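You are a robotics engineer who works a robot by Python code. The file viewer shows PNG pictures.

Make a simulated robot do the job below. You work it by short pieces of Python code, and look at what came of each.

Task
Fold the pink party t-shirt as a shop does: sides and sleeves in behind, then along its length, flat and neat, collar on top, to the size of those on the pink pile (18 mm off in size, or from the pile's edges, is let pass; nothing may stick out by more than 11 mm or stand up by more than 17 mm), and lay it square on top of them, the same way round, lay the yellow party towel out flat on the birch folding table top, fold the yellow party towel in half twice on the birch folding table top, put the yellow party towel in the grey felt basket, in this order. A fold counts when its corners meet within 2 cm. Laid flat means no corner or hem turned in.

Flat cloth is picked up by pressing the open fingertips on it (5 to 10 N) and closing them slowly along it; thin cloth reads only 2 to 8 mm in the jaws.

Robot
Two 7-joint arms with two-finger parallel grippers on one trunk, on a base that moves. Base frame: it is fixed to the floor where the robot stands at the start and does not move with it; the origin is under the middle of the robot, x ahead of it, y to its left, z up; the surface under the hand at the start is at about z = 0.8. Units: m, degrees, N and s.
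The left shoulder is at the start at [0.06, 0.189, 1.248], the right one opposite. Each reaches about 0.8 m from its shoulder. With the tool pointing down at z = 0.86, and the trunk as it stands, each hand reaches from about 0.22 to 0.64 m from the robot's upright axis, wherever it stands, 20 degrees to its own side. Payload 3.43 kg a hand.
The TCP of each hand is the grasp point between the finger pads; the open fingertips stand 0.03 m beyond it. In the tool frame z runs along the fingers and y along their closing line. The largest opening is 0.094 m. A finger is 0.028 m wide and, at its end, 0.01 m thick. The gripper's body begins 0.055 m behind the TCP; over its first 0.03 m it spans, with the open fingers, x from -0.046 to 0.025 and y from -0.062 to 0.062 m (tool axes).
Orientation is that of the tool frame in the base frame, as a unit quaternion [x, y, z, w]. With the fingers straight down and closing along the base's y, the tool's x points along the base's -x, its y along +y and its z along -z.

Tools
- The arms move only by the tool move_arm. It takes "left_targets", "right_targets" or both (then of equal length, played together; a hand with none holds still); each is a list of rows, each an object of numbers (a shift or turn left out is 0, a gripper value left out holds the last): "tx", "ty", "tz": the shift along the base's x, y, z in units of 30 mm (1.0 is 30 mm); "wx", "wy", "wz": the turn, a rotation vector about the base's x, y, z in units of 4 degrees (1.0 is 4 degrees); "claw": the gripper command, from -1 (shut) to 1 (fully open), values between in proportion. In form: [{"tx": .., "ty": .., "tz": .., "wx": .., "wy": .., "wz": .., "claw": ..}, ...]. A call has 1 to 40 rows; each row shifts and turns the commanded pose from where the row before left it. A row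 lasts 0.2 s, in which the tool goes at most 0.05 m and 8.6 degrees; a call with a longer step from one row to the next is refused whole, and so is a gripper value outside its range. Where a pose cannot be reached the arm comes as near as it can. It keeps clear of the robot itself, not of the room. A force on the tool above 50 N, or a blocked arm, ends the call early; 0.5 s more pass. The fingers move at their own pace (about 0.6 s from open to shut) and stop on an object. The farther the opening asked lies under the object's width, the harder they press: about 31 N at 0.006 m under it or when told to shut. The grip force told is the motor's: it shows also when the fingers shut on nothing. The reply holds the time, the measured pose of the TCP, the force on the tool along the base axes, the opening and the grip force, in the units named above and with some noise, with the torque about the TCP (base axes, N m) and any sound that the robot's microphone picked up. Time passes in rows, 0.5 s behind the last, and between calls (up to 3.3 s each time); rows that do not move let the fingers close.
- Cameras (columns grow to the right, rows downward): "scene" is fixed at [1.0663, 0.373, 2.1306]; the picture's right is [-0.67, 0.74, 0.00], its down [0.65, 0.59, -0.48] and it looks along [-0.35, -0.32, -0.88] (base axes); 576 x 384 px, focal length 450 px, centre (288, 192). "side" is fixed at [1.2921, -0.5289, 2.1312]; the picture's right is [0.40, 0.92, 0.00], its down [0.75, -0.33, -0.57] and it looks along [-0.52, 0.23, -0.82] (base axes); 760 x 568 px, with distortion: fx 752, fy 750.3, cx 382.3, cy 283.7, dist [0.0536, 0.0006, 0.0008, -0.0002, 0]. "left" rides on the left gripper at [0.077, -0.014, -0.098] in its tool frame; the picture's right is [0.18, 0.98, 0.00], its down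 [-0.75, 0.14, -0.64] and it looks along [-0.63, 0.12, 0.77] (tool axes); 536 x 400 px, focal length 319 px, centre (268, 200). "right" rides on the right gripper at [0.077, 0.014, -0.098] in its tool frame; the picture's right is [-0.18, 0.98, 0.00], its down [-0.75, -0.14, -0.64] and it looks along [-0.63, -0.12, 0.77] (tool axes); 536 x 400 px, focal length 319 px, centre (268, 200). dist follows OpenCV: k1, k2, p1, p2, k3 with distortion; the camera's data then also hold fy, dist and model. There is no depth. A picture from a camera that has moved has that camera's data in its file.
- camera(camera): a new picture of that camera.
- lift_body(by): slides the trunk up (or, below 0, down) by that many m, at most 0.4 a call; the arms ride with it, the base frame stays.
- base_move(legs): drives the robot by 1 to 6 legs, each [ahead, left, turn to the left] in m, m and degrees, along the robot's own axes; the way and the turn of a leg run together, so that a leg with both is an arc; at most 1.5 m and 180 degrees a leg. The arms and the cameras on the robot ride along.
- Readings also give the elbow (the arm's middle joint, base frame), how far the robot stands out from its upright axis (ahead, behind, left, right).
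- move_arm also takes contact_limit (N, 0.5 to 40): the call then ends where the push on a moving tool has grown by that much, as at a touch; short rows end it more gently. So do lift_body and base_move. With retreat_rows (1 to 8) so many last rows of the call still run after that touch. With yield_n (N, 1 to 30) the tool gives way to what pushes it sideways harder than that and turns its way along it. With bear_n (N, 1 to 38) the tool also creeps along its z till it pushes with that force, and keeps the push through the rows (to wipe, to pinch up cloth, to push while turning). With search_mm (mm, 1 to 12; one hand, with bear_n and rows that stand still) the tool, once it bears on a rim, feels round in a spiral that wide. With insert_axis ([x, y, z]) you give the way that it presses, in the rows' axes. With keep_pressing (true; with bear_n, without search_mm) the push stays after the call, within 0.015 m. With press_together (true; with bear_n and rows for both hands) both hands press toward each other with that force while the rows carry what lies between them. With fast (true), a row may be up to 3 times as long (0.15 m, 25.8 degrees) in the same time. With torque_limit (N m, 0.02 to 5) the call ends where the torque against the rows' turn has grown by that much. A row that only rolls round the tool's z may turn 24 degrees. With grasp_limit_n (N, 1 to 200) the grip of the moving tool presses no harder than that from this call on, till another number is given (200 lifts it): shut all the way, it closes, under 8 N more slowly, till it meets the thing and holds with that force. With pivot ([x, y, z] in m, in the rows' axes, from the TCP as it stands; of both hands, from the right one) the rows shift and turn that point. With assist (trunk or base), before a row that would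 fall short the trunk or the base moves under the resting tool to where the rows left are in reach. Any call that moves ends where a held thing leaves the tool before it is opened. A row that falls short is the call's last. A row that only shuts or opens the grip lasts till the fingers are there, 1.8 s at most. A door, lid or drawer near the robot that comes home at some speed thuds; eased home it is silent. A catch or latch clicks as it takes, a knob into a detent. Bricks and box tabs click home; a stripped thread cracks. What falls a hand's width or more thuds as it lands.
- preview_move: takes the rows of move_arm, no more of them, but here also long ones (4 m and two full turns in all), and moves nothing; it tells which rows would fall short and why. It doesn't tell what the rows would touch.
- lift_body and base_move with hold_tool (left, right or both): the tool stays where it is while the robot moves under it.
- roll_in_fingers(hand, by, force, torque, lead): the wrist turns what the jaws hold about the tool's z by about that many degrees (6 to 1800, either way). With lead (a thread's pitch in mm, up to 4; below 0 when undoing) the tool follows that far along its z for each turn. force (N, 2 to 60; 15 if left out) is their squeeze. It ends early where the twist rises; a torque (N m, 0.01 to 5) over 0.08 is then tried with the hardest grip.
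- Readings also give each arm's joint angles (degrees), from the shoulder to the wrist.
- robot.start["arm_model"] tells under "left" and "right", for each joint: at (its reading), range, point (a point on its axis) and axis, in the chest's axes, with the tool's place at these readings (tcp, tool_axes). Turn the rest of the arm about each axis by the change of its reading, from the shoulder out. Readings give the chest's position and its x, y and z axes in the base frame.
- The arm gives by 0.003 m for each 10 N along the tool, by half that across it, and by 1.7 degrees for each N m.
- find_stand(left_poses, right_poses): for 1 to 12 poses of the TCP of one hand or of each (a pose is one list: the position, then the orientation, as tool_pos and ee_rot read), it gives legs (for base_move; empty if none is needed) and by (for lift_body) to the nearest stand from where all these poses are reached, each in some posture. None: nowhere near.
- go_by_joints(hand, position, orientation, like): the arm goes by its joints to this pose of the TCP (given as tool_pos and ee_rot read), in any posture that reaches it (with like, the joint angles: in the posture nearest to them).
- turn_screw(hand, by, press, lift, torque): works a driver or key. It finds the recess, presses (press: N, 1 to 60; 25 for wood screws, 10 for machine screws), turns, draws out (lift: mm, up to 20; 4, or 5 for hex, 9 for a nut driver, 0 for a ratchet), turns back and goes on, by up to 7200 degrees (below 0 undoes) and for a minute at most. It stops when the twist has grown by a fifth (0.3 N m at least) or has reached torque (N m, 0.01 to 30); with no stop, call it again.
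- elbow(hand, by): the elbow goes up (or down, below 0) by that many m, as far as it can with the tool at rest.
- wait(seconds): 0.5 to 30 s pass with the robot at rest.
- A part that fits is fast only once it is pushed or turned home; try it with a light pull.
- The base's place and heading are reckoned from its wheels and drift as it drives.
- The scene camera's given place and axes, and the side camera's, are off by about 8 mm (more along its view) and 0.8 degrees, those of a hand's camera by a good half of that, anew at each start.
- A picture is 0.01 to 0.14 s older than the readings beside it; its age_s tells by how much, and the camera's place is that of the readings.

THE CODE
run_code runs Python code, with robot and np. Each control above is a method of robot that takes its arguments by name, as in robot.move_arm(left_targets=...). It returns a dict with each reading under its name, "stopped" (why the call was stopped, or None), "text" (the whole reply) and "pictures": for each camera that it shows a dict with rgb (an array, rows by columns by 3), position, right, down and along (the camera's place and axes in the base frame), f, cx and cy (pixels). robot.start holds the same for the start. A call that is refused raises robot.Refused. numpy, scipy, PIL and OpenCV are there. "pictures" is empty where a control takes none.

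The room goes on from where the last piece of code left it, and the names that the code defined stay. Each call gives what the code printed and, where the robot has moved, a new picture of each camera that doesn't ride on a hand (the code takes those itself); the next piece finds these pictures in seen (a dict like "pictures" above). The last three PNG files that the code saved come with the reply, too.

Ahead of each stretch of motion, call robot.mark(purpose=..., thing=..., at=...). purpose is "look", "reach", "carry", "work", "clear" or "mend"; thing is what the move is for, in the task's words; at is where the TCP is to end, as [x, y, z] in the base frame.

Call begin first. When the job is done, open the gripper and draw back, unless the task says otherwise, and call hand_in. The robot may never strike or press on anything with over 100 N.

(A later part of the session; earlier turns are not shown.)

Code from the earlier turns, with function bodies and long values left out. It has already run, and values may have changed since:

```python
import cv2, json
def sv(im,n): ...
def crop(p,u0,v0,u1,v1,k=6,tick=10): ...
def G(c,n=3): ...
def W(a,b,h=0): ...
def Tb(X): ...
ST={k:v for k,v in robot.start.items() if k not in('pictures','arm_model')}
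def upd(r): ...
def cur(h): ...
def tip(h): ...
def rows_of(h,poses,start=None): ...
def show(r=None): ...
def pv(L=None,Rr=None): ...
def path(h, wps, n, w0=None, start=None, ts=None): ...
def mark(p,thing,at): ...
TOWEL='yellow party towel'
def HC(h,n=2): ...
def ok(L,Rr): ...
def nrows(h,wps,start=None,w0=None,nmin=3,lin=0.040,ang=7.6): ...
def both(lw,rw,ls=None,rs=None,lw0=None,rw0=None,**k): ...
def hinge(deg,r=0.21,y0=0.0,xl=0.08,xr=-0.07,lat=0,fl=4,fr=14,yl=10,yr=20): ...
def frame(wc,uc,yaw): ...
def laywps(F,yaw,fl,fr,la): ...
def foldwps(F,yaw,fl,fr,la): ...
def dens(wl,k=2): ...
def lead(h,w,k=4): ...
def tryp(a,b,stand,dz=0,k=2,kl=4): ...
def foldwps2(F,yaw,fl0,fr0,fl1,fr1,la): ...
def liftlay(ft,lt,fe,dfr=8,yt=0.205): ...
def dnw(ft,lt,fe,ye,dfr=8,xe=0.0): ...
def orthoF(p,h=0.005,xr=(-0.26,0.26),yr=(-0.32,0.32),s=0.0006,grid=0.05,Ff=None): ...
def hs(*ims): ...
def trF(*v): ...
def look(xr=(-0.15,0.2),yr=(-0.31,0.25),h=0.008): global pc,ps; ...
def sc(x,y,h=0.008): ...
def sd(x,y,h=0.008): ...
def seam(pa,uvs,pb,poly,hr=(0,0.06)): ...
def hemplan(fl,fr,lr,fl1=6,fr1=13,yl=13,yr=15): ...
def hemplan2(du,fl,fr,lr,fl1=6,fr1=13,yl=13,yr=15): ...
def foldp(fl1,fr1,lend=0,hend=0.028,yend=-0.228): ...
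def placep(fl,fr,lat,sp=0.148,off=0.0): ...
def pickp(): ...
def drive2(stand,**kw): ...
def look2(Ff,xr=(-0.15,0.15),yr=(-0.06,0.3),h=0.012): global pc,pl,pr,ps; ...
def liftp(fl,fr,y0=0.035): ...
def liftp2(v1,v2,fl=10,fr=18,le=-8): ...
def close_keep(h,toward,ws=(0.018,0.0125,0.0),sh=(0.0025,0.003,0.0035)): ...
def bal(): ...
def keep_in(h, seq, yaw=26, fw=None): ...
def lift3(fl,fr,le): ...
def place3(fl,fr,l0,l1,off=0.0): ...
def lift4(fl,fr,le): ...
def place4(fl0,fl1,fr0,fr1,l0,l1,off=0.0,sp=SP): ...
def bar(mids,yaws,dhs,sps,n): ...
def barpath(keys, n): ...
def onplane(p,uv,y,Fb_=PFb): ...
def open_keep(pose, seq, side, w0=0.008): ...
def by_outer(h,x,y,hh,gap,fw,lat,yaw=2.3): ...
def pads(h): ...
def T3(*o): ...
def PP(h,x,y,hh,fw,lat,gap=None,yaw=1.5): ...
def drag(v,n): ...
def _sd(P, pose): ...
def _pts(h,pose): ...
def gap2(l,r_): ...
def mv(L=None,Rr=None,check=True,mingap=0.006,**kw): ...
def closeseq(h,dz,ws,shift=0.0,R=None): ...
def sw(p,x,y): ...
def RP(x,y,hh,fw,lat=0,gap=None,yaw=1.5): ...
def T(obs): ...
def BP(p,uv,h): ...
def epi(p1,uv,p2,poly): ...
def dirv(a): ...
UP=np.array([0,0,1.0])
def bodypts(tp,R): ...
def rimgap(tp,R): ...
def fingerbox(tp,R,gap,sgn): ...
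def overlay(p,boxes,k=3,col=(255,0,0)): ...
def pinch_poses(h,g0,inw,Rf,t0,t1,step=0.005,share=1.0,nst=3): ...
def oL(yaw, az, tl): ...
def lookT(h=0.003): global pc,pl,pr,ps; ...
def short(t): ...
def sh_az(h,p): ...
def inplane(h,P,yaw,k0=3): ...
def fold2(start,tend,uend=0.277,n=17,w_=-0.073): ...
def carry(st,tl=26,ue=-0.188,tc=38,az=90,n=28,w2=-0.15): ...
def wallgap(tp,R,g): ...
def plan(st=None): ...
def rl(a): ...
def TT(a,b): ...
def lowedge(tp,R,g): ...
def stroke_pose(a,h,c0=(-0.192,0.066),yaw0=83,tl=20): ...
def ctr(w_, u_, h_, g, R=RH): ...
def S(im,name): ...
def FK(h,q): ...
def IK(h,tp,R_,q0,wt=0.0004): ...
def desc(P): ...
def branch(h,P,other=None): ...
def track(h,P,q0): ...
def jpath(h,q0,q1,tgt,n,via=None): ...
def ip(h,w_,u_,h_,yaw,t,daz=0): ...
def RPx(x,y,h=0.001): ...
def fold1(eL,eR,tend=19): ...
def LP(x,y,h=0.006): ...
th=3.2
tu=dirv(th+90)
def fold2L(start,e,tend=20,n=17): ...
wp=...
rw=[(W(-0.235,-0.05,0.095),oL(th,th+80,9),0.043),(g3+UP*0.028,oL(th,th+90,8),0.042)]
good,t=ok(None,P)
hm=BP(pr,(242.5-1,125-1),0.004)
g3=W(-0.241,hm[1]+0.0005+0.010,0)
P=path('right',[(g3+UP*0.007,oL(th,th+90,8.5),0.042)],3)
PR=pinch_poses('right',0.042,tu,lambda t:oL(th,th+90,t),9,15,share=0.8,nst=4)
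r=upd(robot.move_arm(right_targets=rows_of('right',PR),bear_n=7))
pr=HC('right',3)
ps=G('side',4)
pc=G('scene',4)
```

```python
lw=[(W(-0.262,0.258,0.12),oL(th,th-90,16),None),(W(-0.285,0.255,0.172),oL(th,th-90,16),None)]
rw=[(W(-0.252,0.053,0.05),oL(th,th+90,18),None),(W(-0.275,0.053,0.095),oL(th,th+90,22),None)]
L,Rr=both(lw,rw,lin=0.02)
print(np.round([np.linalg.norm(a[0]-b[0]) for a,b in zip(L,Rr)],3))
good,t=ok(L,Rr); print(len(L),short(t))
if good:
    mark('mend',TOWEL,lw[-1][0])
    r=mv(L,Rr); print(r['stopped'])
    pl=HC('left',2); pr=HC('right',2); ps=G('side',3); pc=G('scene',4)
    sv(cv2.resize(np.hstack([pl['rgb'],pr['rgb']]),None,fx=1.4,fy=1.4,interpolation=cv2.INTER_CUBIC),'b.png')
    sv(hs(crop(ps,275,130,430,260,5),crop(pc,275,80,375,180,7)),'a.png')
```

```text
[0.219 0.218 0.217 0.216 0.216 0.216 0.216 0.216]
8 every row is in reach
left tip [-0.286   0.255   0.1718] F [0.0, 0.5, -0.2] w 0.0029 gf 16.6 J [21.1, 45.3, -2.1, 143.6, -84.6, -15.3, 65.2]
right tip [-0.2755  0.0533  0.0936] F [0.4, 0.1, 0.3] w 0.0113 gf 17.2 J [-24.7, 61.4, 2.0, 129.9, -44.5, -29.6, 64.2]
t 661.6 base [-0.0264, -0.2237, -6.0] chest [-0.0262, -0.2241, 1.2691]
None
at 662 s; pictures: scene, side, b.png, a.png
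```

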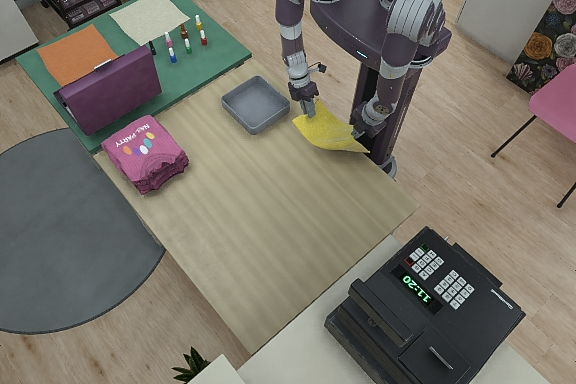

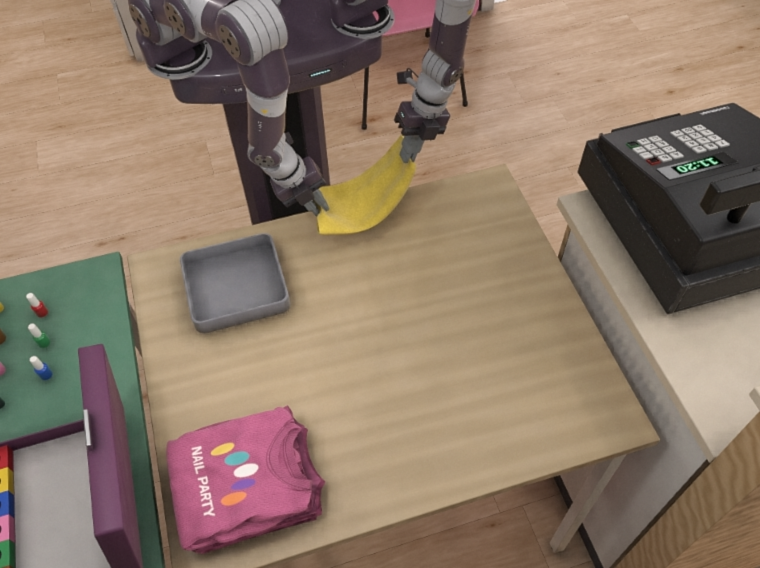

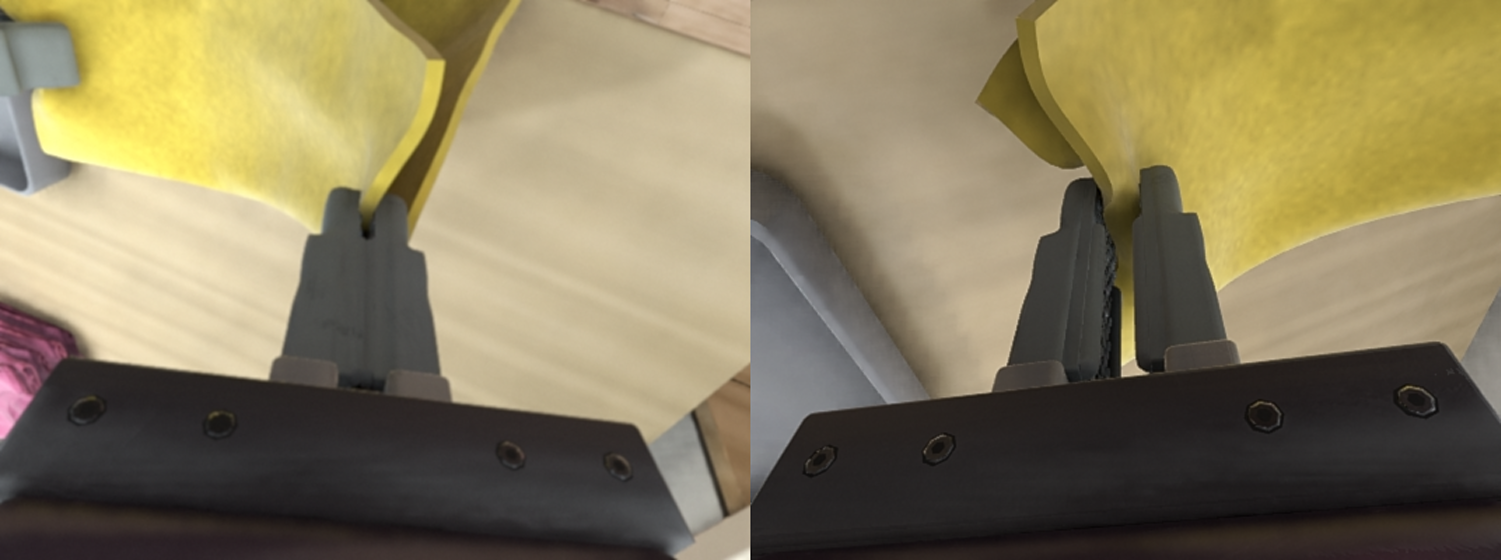

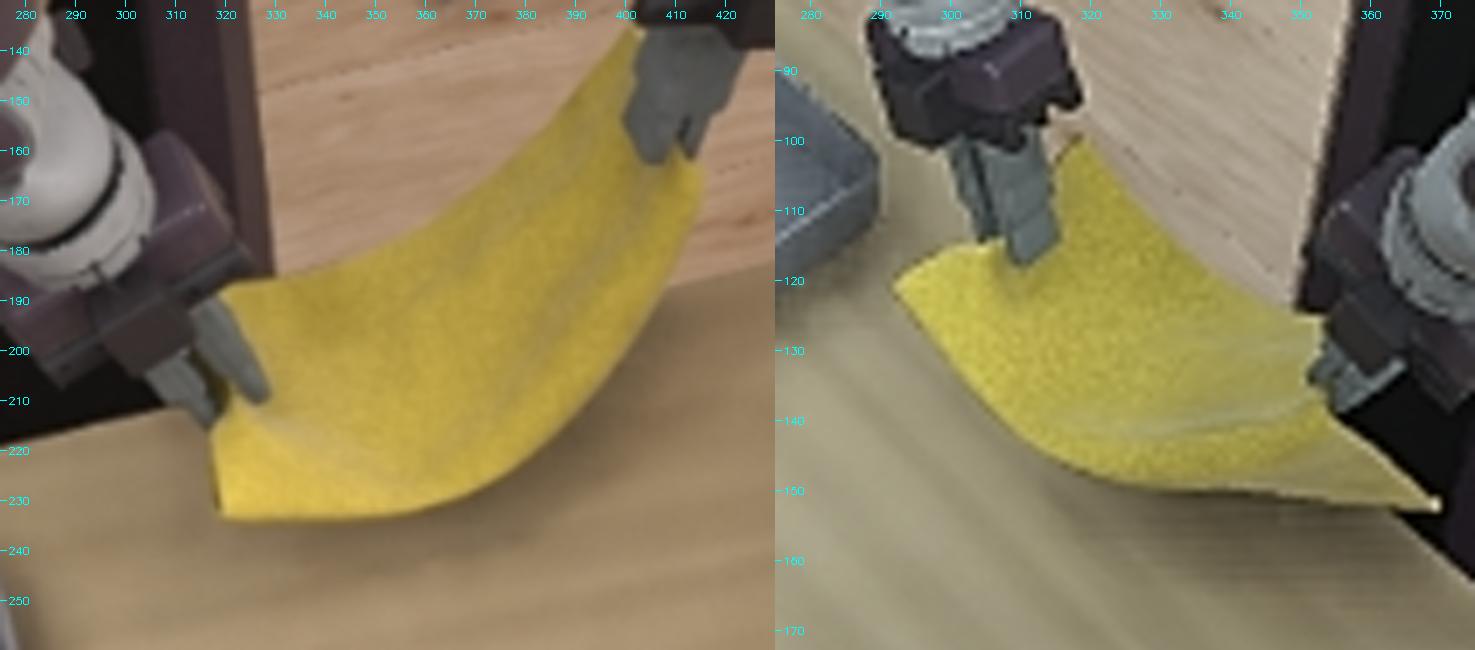

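```python
lw=[(W(-0.272,0.240,0.115),oL(th,th-90,18),None),(W(-0.248,0.243,0.058),oL(th,th-90,20),None),(W(-0.218,0.251,0.017),oL(th,th-90,22),None)]
rw=[(W(-0.262,0.022,0.085),oL(th,th+90,20),None),(W(-0.238,0.018,0.05),oL(th,th+90,17),None),(W(-0.208,0.018,0.007),oL(th,th+90,15),None)]
n=12
L=path('left',lw,n,ts=[0.35,0.68,1.0]); Rr=path('right',rw,n,ts=[0.35,0.68,1.0])
print(np.round([np.linalg.norm(a[0]-b[0]) for a,b in zip(L,Rr)],3))
def rimgap2(tp,R):
    P=bodypts(tp,R); dw=np.maximum(np.maximum(P[:,0]+0.10,-0.293-P[:,0]),0); du=np.maximum(P[:,1]+0.052,0); dh=np.maximum(P[:,2]-0.047,0)
    return np.sqrt(dw**2+du**2+dh**2).min()
print(min(rimgap2(a[0],a[1]) for a in Rr))
good,t=ok(L,Rr); print(len(L),short(t))
if good:
    mark('mend',TOWEL,lw[-1][0])
    r=mv(L,Rr); print(r['stopped'])
    kt=dict(wr=(-0.34,-0.08),ur=(-0.05,0.31),s=0.0005)
    lookT(0.007)
```

```text
[0.217 0.217 0.218 0.219 0.221 0.223 0.224 0.226 0.228 0.23  0.232 0.233]
0.026056914438214493
12 every row is in reach
left tip [-0.2183  0.2511  0.0168] F [0.0, 0.7, 0.1] w 0.0029 gf 16.8 J [19.7, 73.6, 4.3, 108.9, -89.9, -20.8, 71.5]
right tip [-0.2077  0.0173  0.0074] F [-0.3, 0.3, 0.7] w 0.0115 gf 17.2 J [-18.2, 80.2, -8.3, 113.7, -56.9, -17.5, 71.5]
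t 665.3 base [-0.0264, -0.2237, -6.0] chest [-0.0254, -0.2244, 1.2661]
None
at 665 s; pictures: scene, side, a.png, b.png
```

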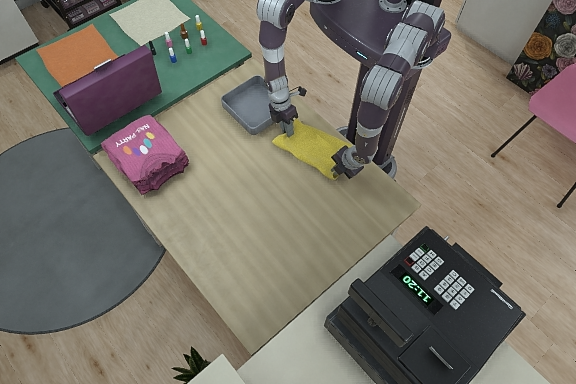

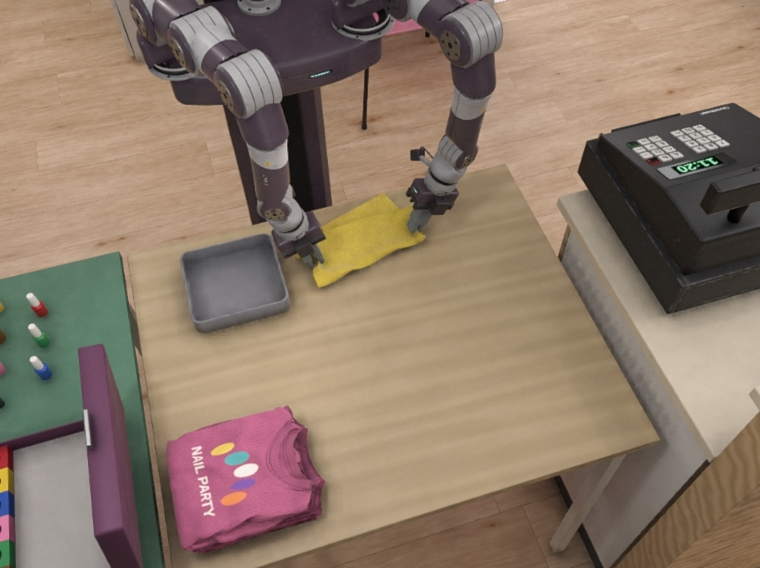

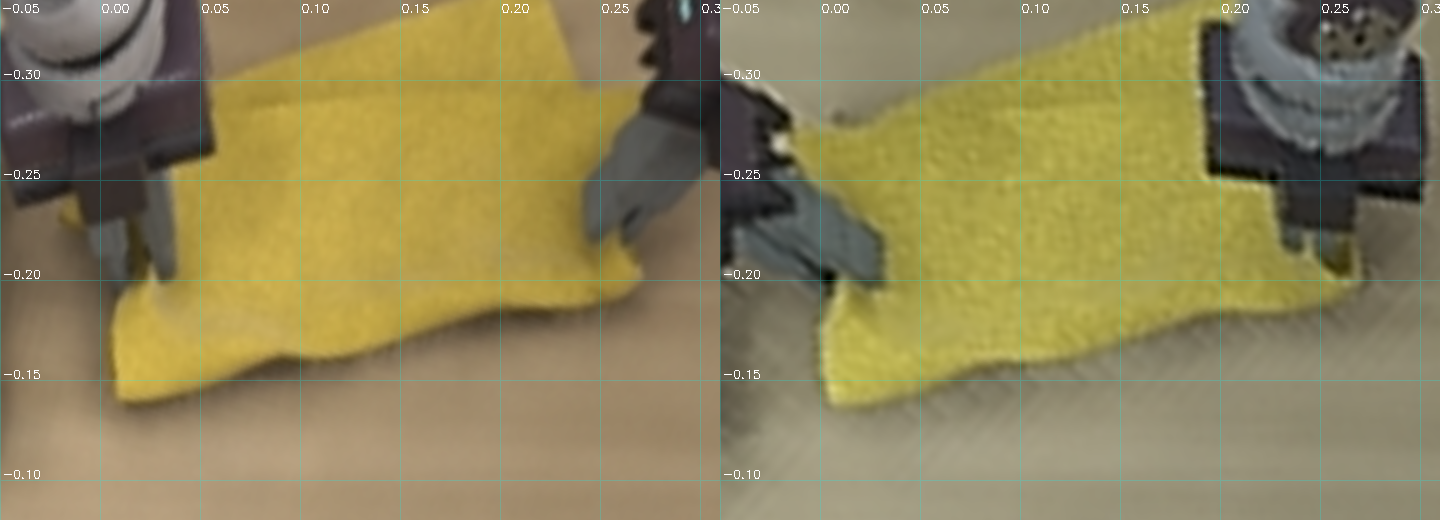

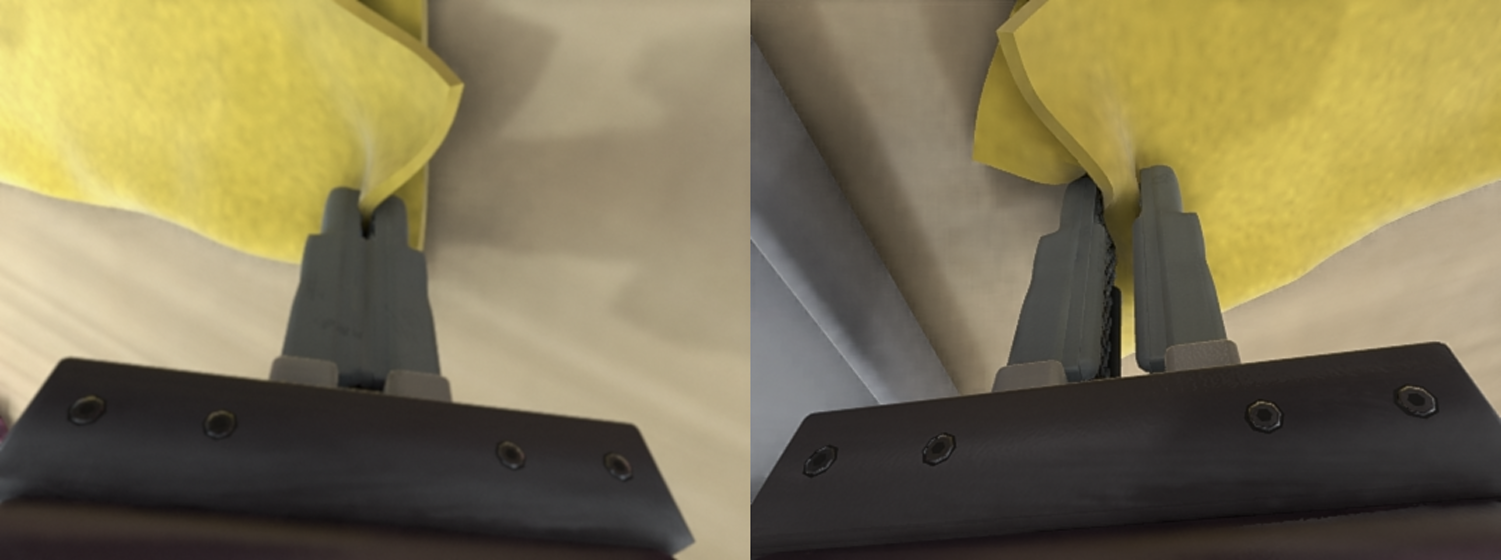

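```python
sv(hs(crop(ps,280,180,440,300,5),crop(pc,262,105,372,190,7)),'c.png')
print('c4',BP(ps,(385.5,194),0.003))
th=15; tw=dirv(th); tu=dirv(th+90)
lw=[(W(-0.25,0.241,0.027),oL(9,9-90,22),None),(W(-0.275,0.228,0.021),oL(th,th-90,22),None)]
rw=[(W(-0.210,0.012,0.010),oL(9,99,15),None),(W(-0.212,0.005,0.008),oL(th,th+90,15),None)]
n=7
L=path('left',lw,n,ts=[0.5,1.0]); Rr=path('right',rw,n,ts=[0.5,1.0])
print(np.round([np.linalg.norm(a[0]-b[0]) for a,b in zip(L,Rr)],3),min(rimgap2(a[0],a[1]) for a in Rr))
good,t=ok(L,Rr); print(len(L),short(t))
if good:
    mark('mend',TOWEL,lw[-1][0])
    r=mv(L,Rr); print(r['stopped'])
    kt=dict(wr=(-0.38,-0.11),ur=(-0.06,0.30),s=0.0005)
    lookT(0.007)
```

```text
c4 [-0.3525  0.2237  0.003 ]
[0.234 0.233 0.233 0.233 0.233 0.232 0.232] 0.027056914438214494
7 every row is in reach
left tip [-0.275   0.2267  0.0217] F [0.3, 0.4, 0.0] w 0.0029 gf 17.2 J [20.3, 64.6, 23.0, 113.8, -50.9, -29.1, 40.8]
right tip [-0.2114  0.0058  0.0081] F [0.4, 0.4, -0.1] w 0.0115 gf 16.9 J [-16.2, 80.4, -9.0, 112.9, -72.8, -15.7, 74.3]
t 667.7 base [-0.0264, -0.2237, -6.0] chest [-0.0254, -0.2244, 1.2661]
None
at 668 s; pictures: scene, side, c.png, a.png, b.png
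```

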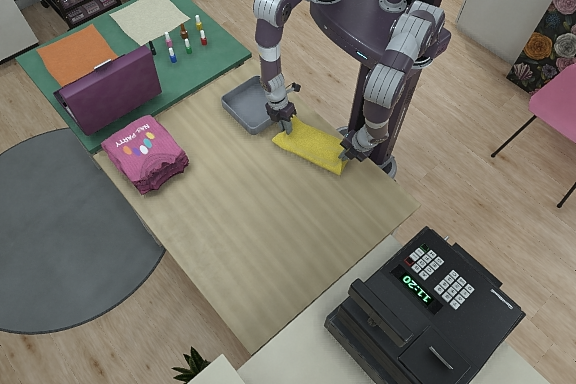

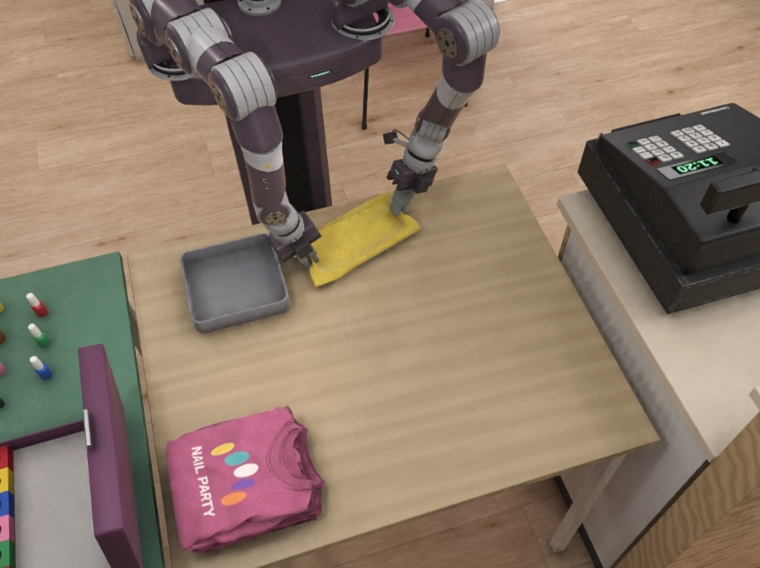

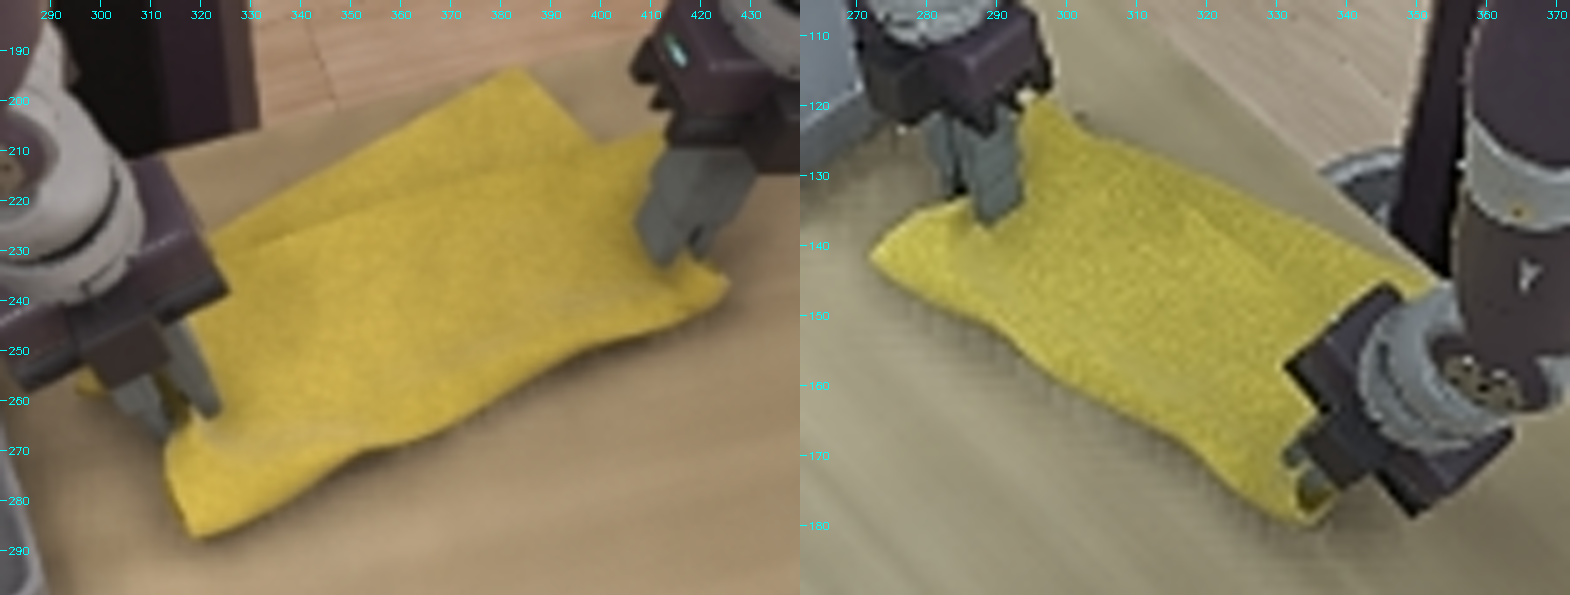

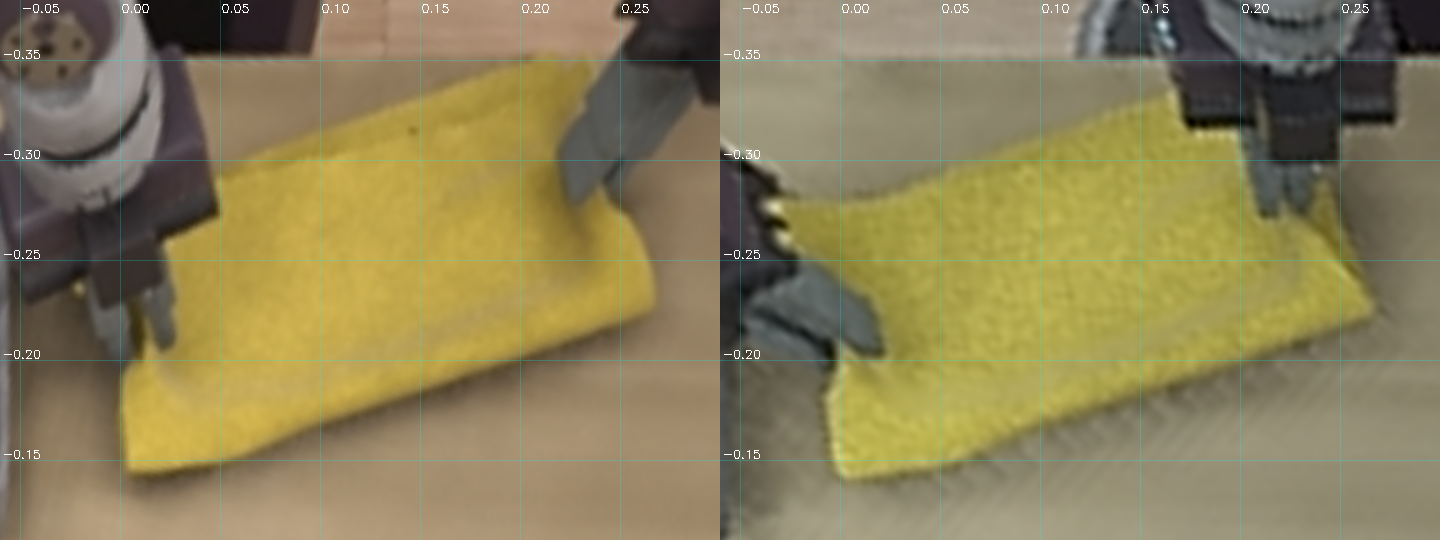

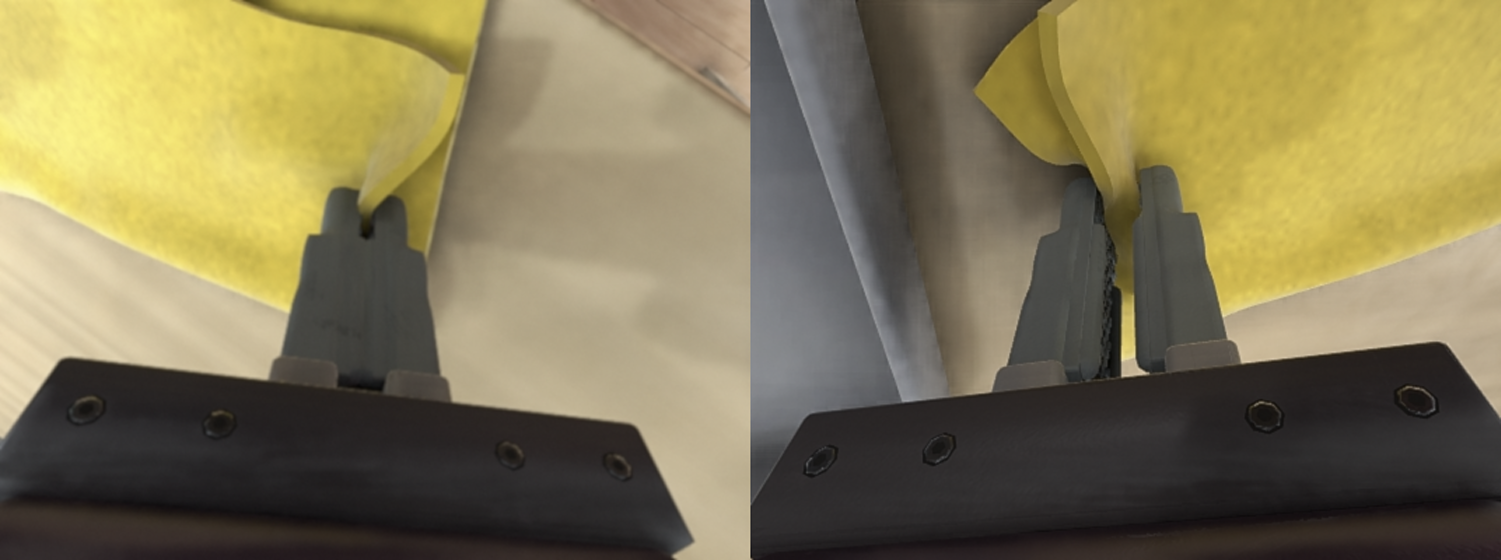

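```python
th=17.5; tw=dirv(th); tu=dirv(th+90)
e=W(-0.2845,0.224,0.016)
P=path('left',[(e,oL(th,th-90,22),None)],3)
seq=[(0.001,0.002,0.014,22),(0.005,0.005,0.026,20),(0.011,0.010,0.036,17),(0.018,0.022,0.04,14),(0.026,0.040,0.042,11),(0.04,0.055,0.045,9),(0.055,0.065,0.045,8)]
P+=[(e+tu*a+UP*b,oL(th,th-90,t),c) for a,b,c,t in seq]
good,t=ok(P,None); print(len(P),short(t))
if good:
    mark('mend',TOWEL,e); r=mv(P[:3],None)
    mark('clear',TOWEL,P[-1][0]); r=mv(P[3:],None); print(r['stopped'])
    lookT(0.007)
```

```text
10 every row is in reach
left tip [-0.2832  0.2243  0.0156] F [0.5, 0.7, 0.3] w 0.0029 gf 16.7 J [19.7, 64.7, 25.6, 113.6, -45.2, -31.0, 37.9]
right tip [-0.2115  0.0058  0.0082] F [0.1, 0.6, 0.3] w 0.0115 gf 17.5 J [-16.2, 80.4, -9.0, 112.9, -72.8, -15.7, 74.3]
t 668.6 base [-0.0264, -0.2237, -6.0] chest [-0.0255, -0.2244, 1.2661]
left tip [-0.3025  0.2763  0.0806] F [0.3, 0.4, -0.4] w 0.0449 gf 0.1 J [20.8, 46.1, 29.2, 123.6, -25.3, -20.4, 20.2]
right tip [-0.2116  0.006   0.0082] F [0.3, 0.5, 0.2] w 0.0115 gf 17.0 J [-16.2, 80.4, -9.0, 112.9, -72.9, -15.7, 74.4]
t 670.5 base [-0.0264, -0.2237, -6.0] chest [-0.0258, -0.2241, 1.2661]
None
at 670 s; pictures: scene, side, a.png, b.png
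```

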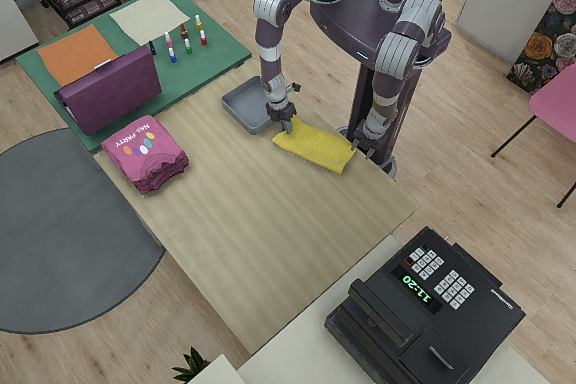

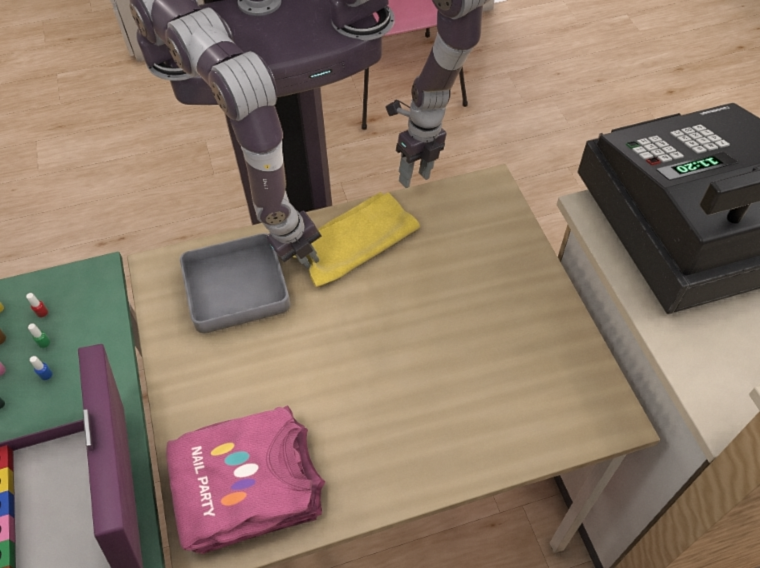

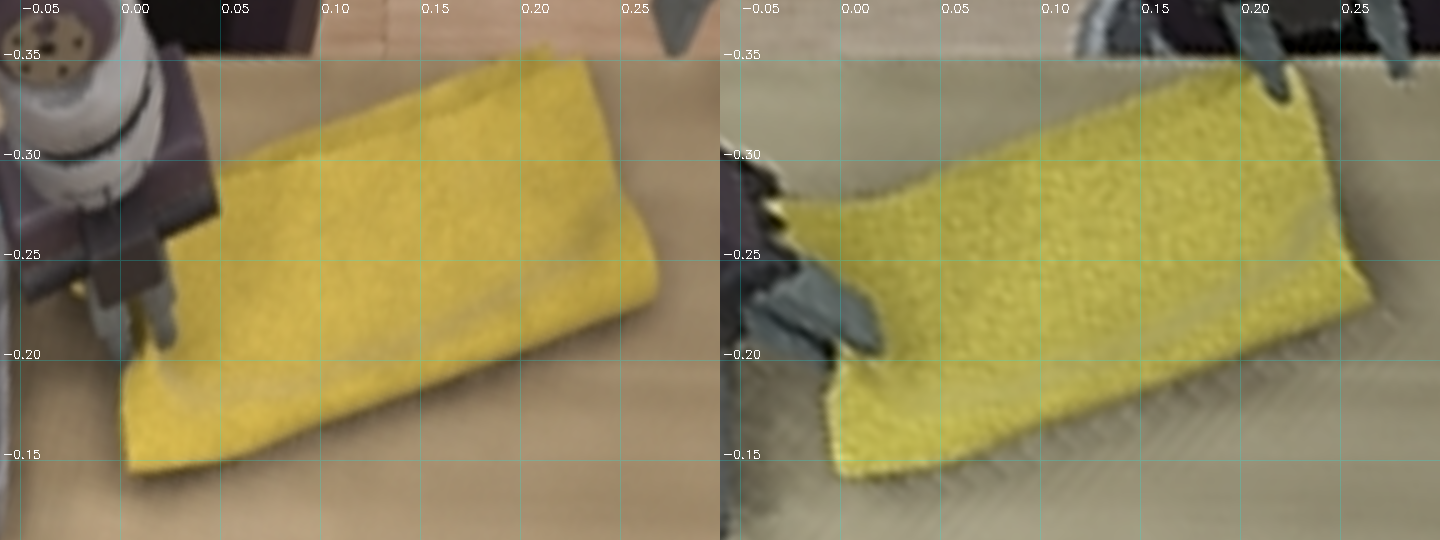

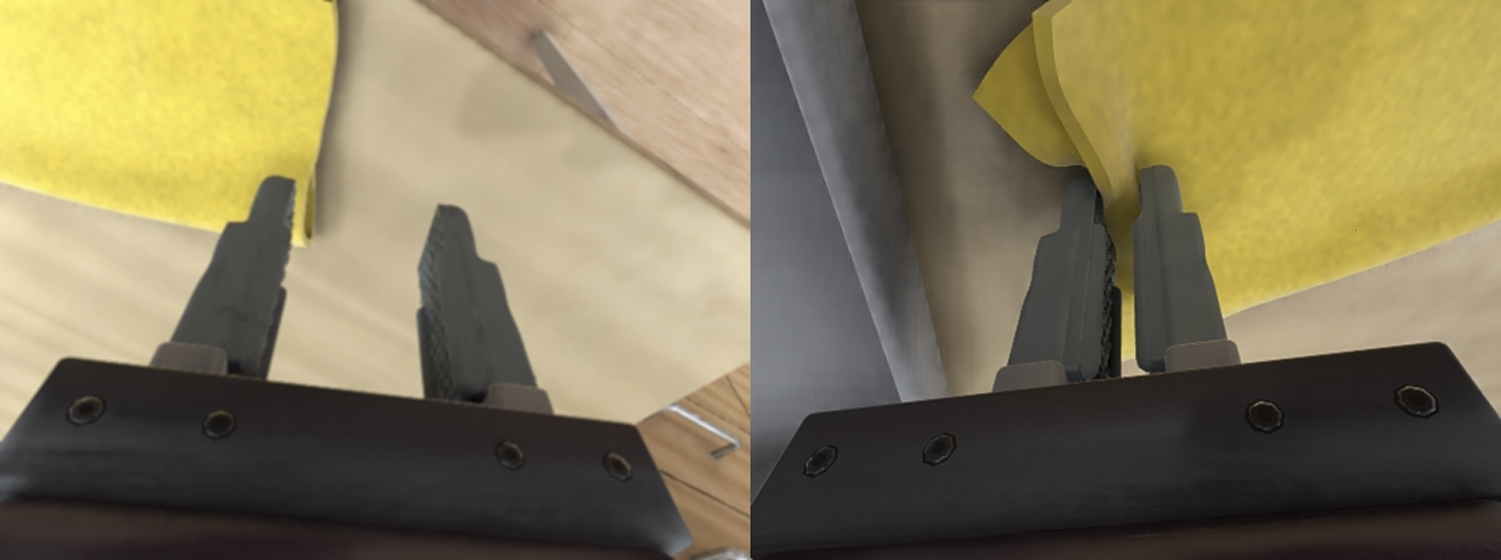

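```python
ps=G('side',8); pc=G('scene',10); pl=HC('left',3)
sv(hs(crop(ps,355,180,430,245,11),crop(pc,320,130,370,180,14)),'a.png')
sv(np.array(crop(pl,120,0,280,200,5)),'b.png')
sv(np.array(crop(ps,285,180,430,295,8)),'c.png')
```

```text
at 670 s; pictures: a.png, b.png, c.png
```

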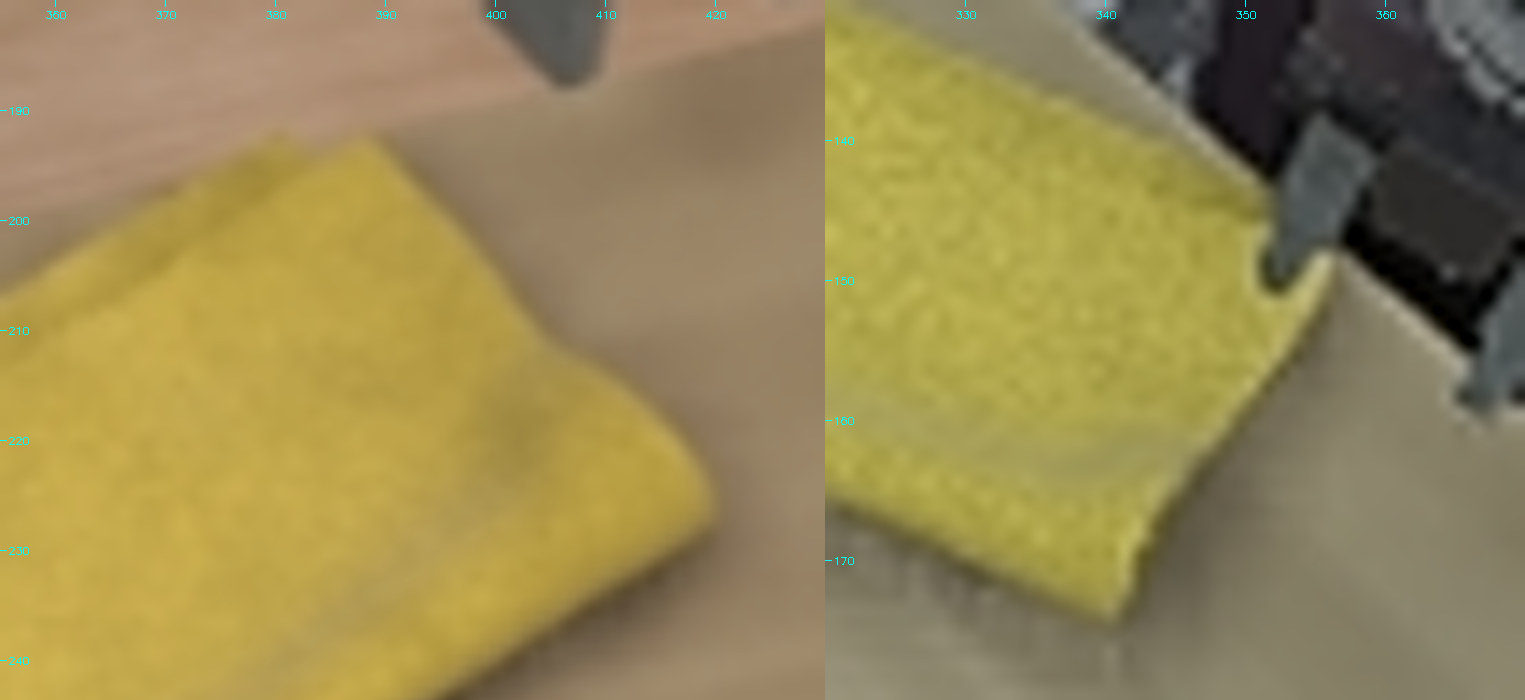

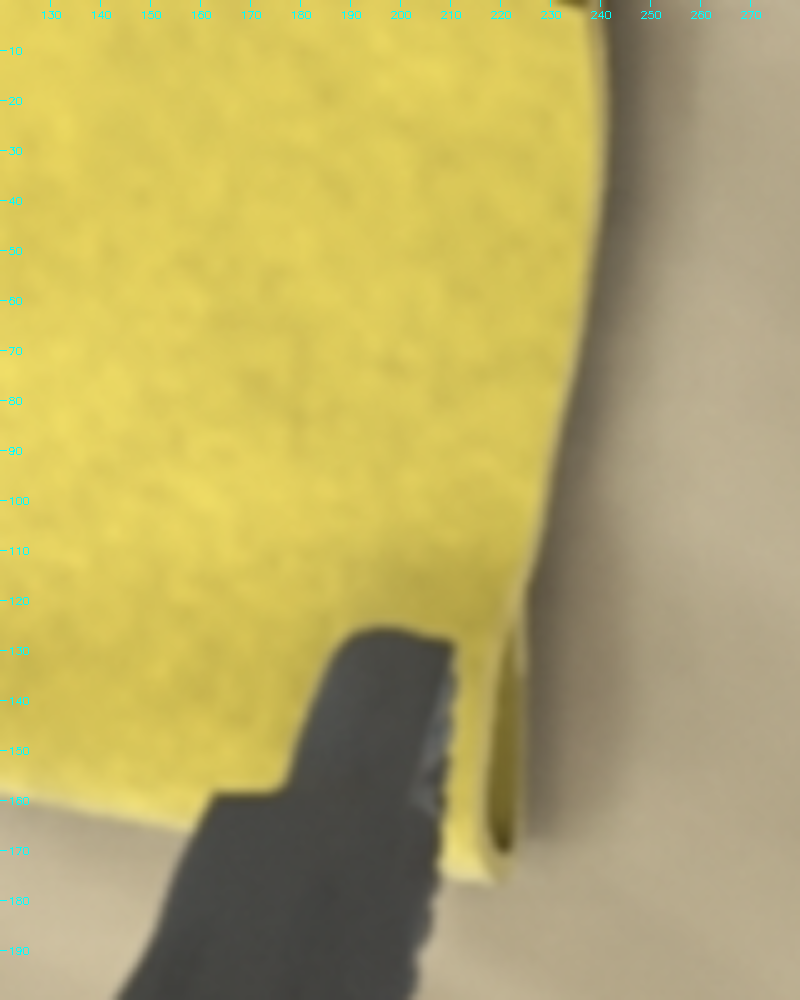

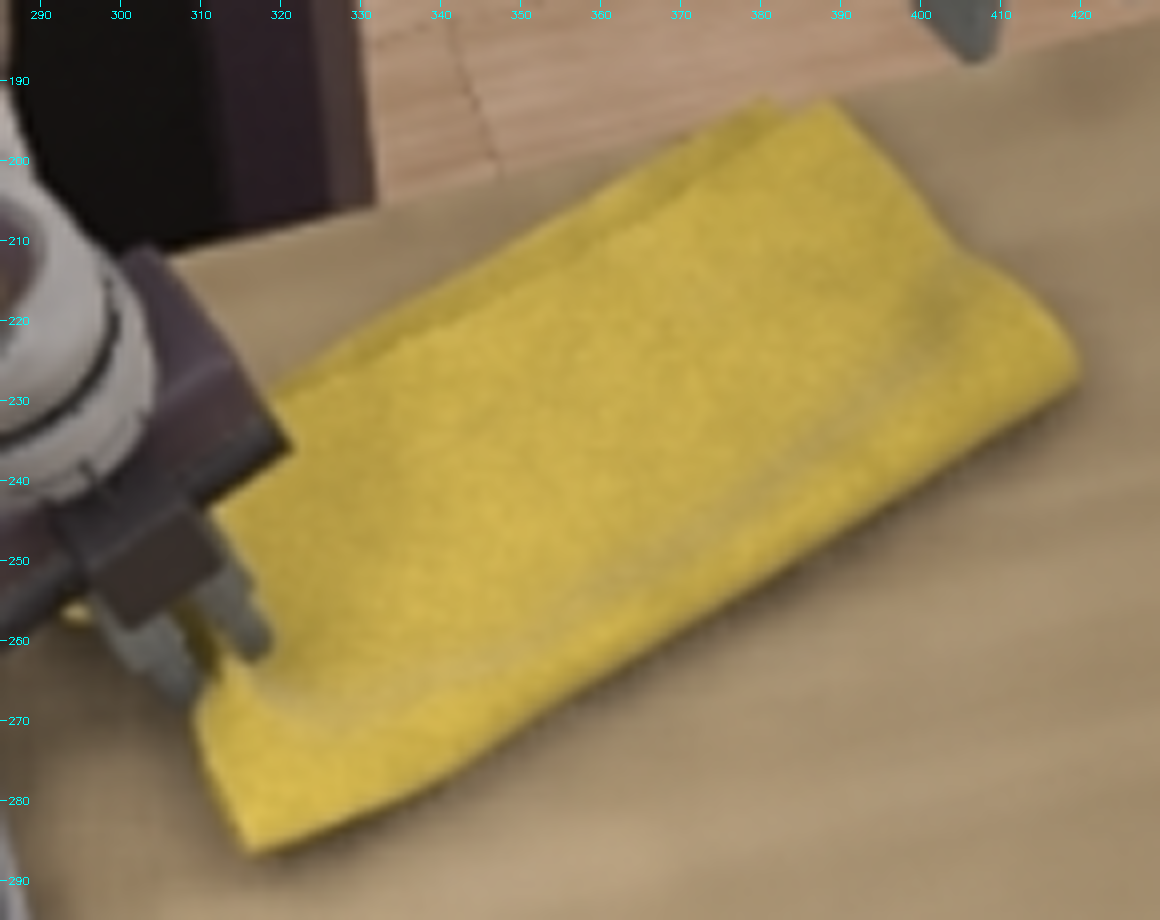

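```python
pr=HC('right',4)
sv(np.array(crop(pr,130,0,330,200,5)),'a.png')
print('c1',T([(pr,(158,68)),(ps,(292.5,256.5))]),BP(pr,(158,68),0.0))
print([BP(pr,uv,0.0) for uv in [(170,85),(190,106),(210,116),(228,118),(178,38),(200,18)]])
print('top corner R',[BP(pr,(205,10),h_) for h_ in (0.02,0.03,0.04)], T([(pr,(205,10)),(pc,(283,112))]))
sv(np.array(crop(pc,260,95,330,160,13)),'b.png')
print('L top',T([(pl,(238,6)),(ps,(388.3,192.3))]),T([(pc,(356,147.5)),(ps,(388.3,192.3))]),'L bottom',BP(ps,(380.7,192),0.003))
print(Tb(tip('right')))
```

```text
c1 (array([-0.2443, -0.0311, -0.0006]), [0.0063, 0.0063]) [-0.2451 -0.0374  0.    ]
[array([-0.2387, -0.0338,  0.    ]), array([-0.2301, -0.0269,  0.    ]), array([-0.2254, -0.0189,  0.    ]), array([-0.2241, -0.0111,  0.    ]), array([-0.2555, -0.029 ,  0.    ]), array([-0.2621, -0.0207,  0.    ])]
top corner R [array([-0.2668, -0.0208,  0.02  ]), array([-0.2679, -0.0218,  0.03  ]), array([-0.269 , -0.0228,  0.04  ])] (array([-0.254 , -0.0363,  0.0419]), [0.0202, 0.0202])
L top (array([-0.3427,  0.2289,  0.0175]), [0.0013, 0.0013]) (array([-0.3423,  0.2272,  0.0193]), [0.0005, 0.0005]) L bottom [-0.3618  0.2149  0.003 ]
[-0.21157311  0.0059971   0.00822243]
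at 670 s; pictures: a.png, b.png
```

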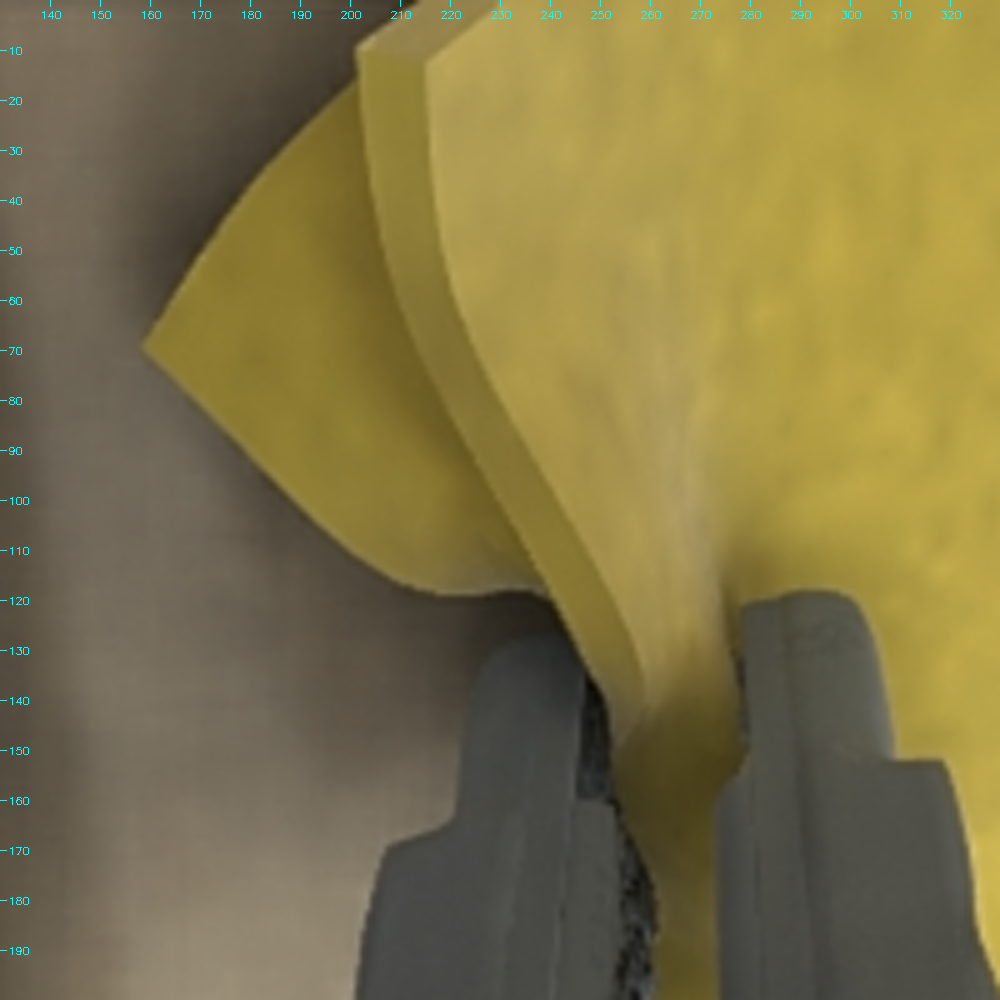

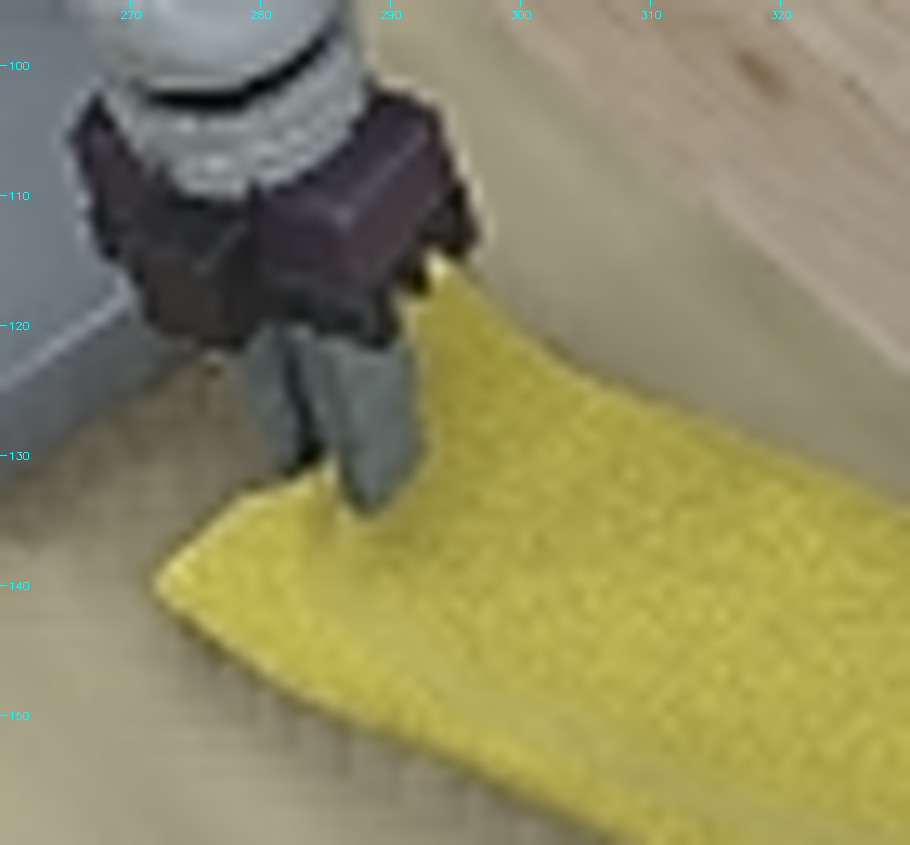

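```python
th=17.5; tw=dirv(th); tu=dirv(th+90)
E0=W(-0.165,0.005,0)
def on(s_,h_): return E0+tu*s_+UP*h_
for tt in (18,25):
    rw=[(W(-0.205,0.05,0.10),oL(th,th+90,20),None),(on(0.165,0.205),oL(th,th+90,tt),None),(on(0.255,0.278),oL(th,th+90,tt),None)]
    lw=[(W(-0.30,0.39,0.10),oL(th,th-90,8),0.045),(W(-0.29,0.48,0.10),oL(th,th-90,10),0.045)]
    n=nrows('right',rw,lin=0.03)
    Rr=path('right',rw,n); L=path('left',lw,10); L=L+[L[-1]]*(n-10)
    rD=[(on(0.225,0.235),oL(th,th+90,tt+2),None),(on(0.13,0.135),oL(th,th+90,25),None),(on(0.05,0.055),oL(th,th+90,22),None),(on(0.0,0.012),oL(th,th+90,18),None)]
    R2=path('right',rD,17,start=Rr[-1])
    print(n,short(pv(L+[L[-1]]*17,Rr+R2)['text']),min(gap2(a,b) for a,b in zip(L,Rr)))
    print(track('right',Rr+R2,ST['right_joint angles']).round(0)[::4])
```

```text
18 right hand: row 14, 15, 16, 17, 18 (row 14: joint 7 at its end; short by 0.005 m and 0.0 degrees; another posture of the arm reaches the last pose) 0.15677490692635945
[[ -16.   79.   -9.  113.  -76.  -16.   78.    0.]
 [ -18.   70.  -11.  118.  -95.  -19.   97.    0.]
 [ -28.   60.  -15.  121. -118.  -21.  131.    0.]
 [ -39.   55.  -20.  116. -142.  -28.  169.    0.]
 [ -44.   46.  -12.  110. -138.  -30.  170.    9.]
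 [ -43.   50.  -12.  110. -139.  -29.  170.    3.]
 [ -34.   56.   -8.  112. -117.  -25.  137.    0.]
 [ -21.   68.   -4.  108. -105.  -24.  111.    0.]
 [ -14.   77.   -4.  101. -109.  -21.  107.    0.]]
18 every row is in reach 0.16033255116027711
[[ -16.   79.   -9.  114.  -76.  -16.   78.    0.]
 [ -18.   70.  -11.  119.  -95.  -19.   97.    0.]
 [ -26.   61.  -15.  121. -111.  -24.  123.    0.]
 [ -36.   55.  -19.  118. -125.  -29.  150.    0.]
 [ -43.   52.  -22.  114. -135.  -33.  169.    0.]
 [ -41.   50.  -12.  111. -126.  -30.  156.    0.]
 [ -32.   57.   -8.  113. -112.  -27.  131.    0.]
 [ -21.   68.   -5.  108. -105.  -24.  111.    0.]
 [ -14.   77.   -4.  101. -109.  -21.  107.    0.]]
at 670 s; pictures: scene, side
```

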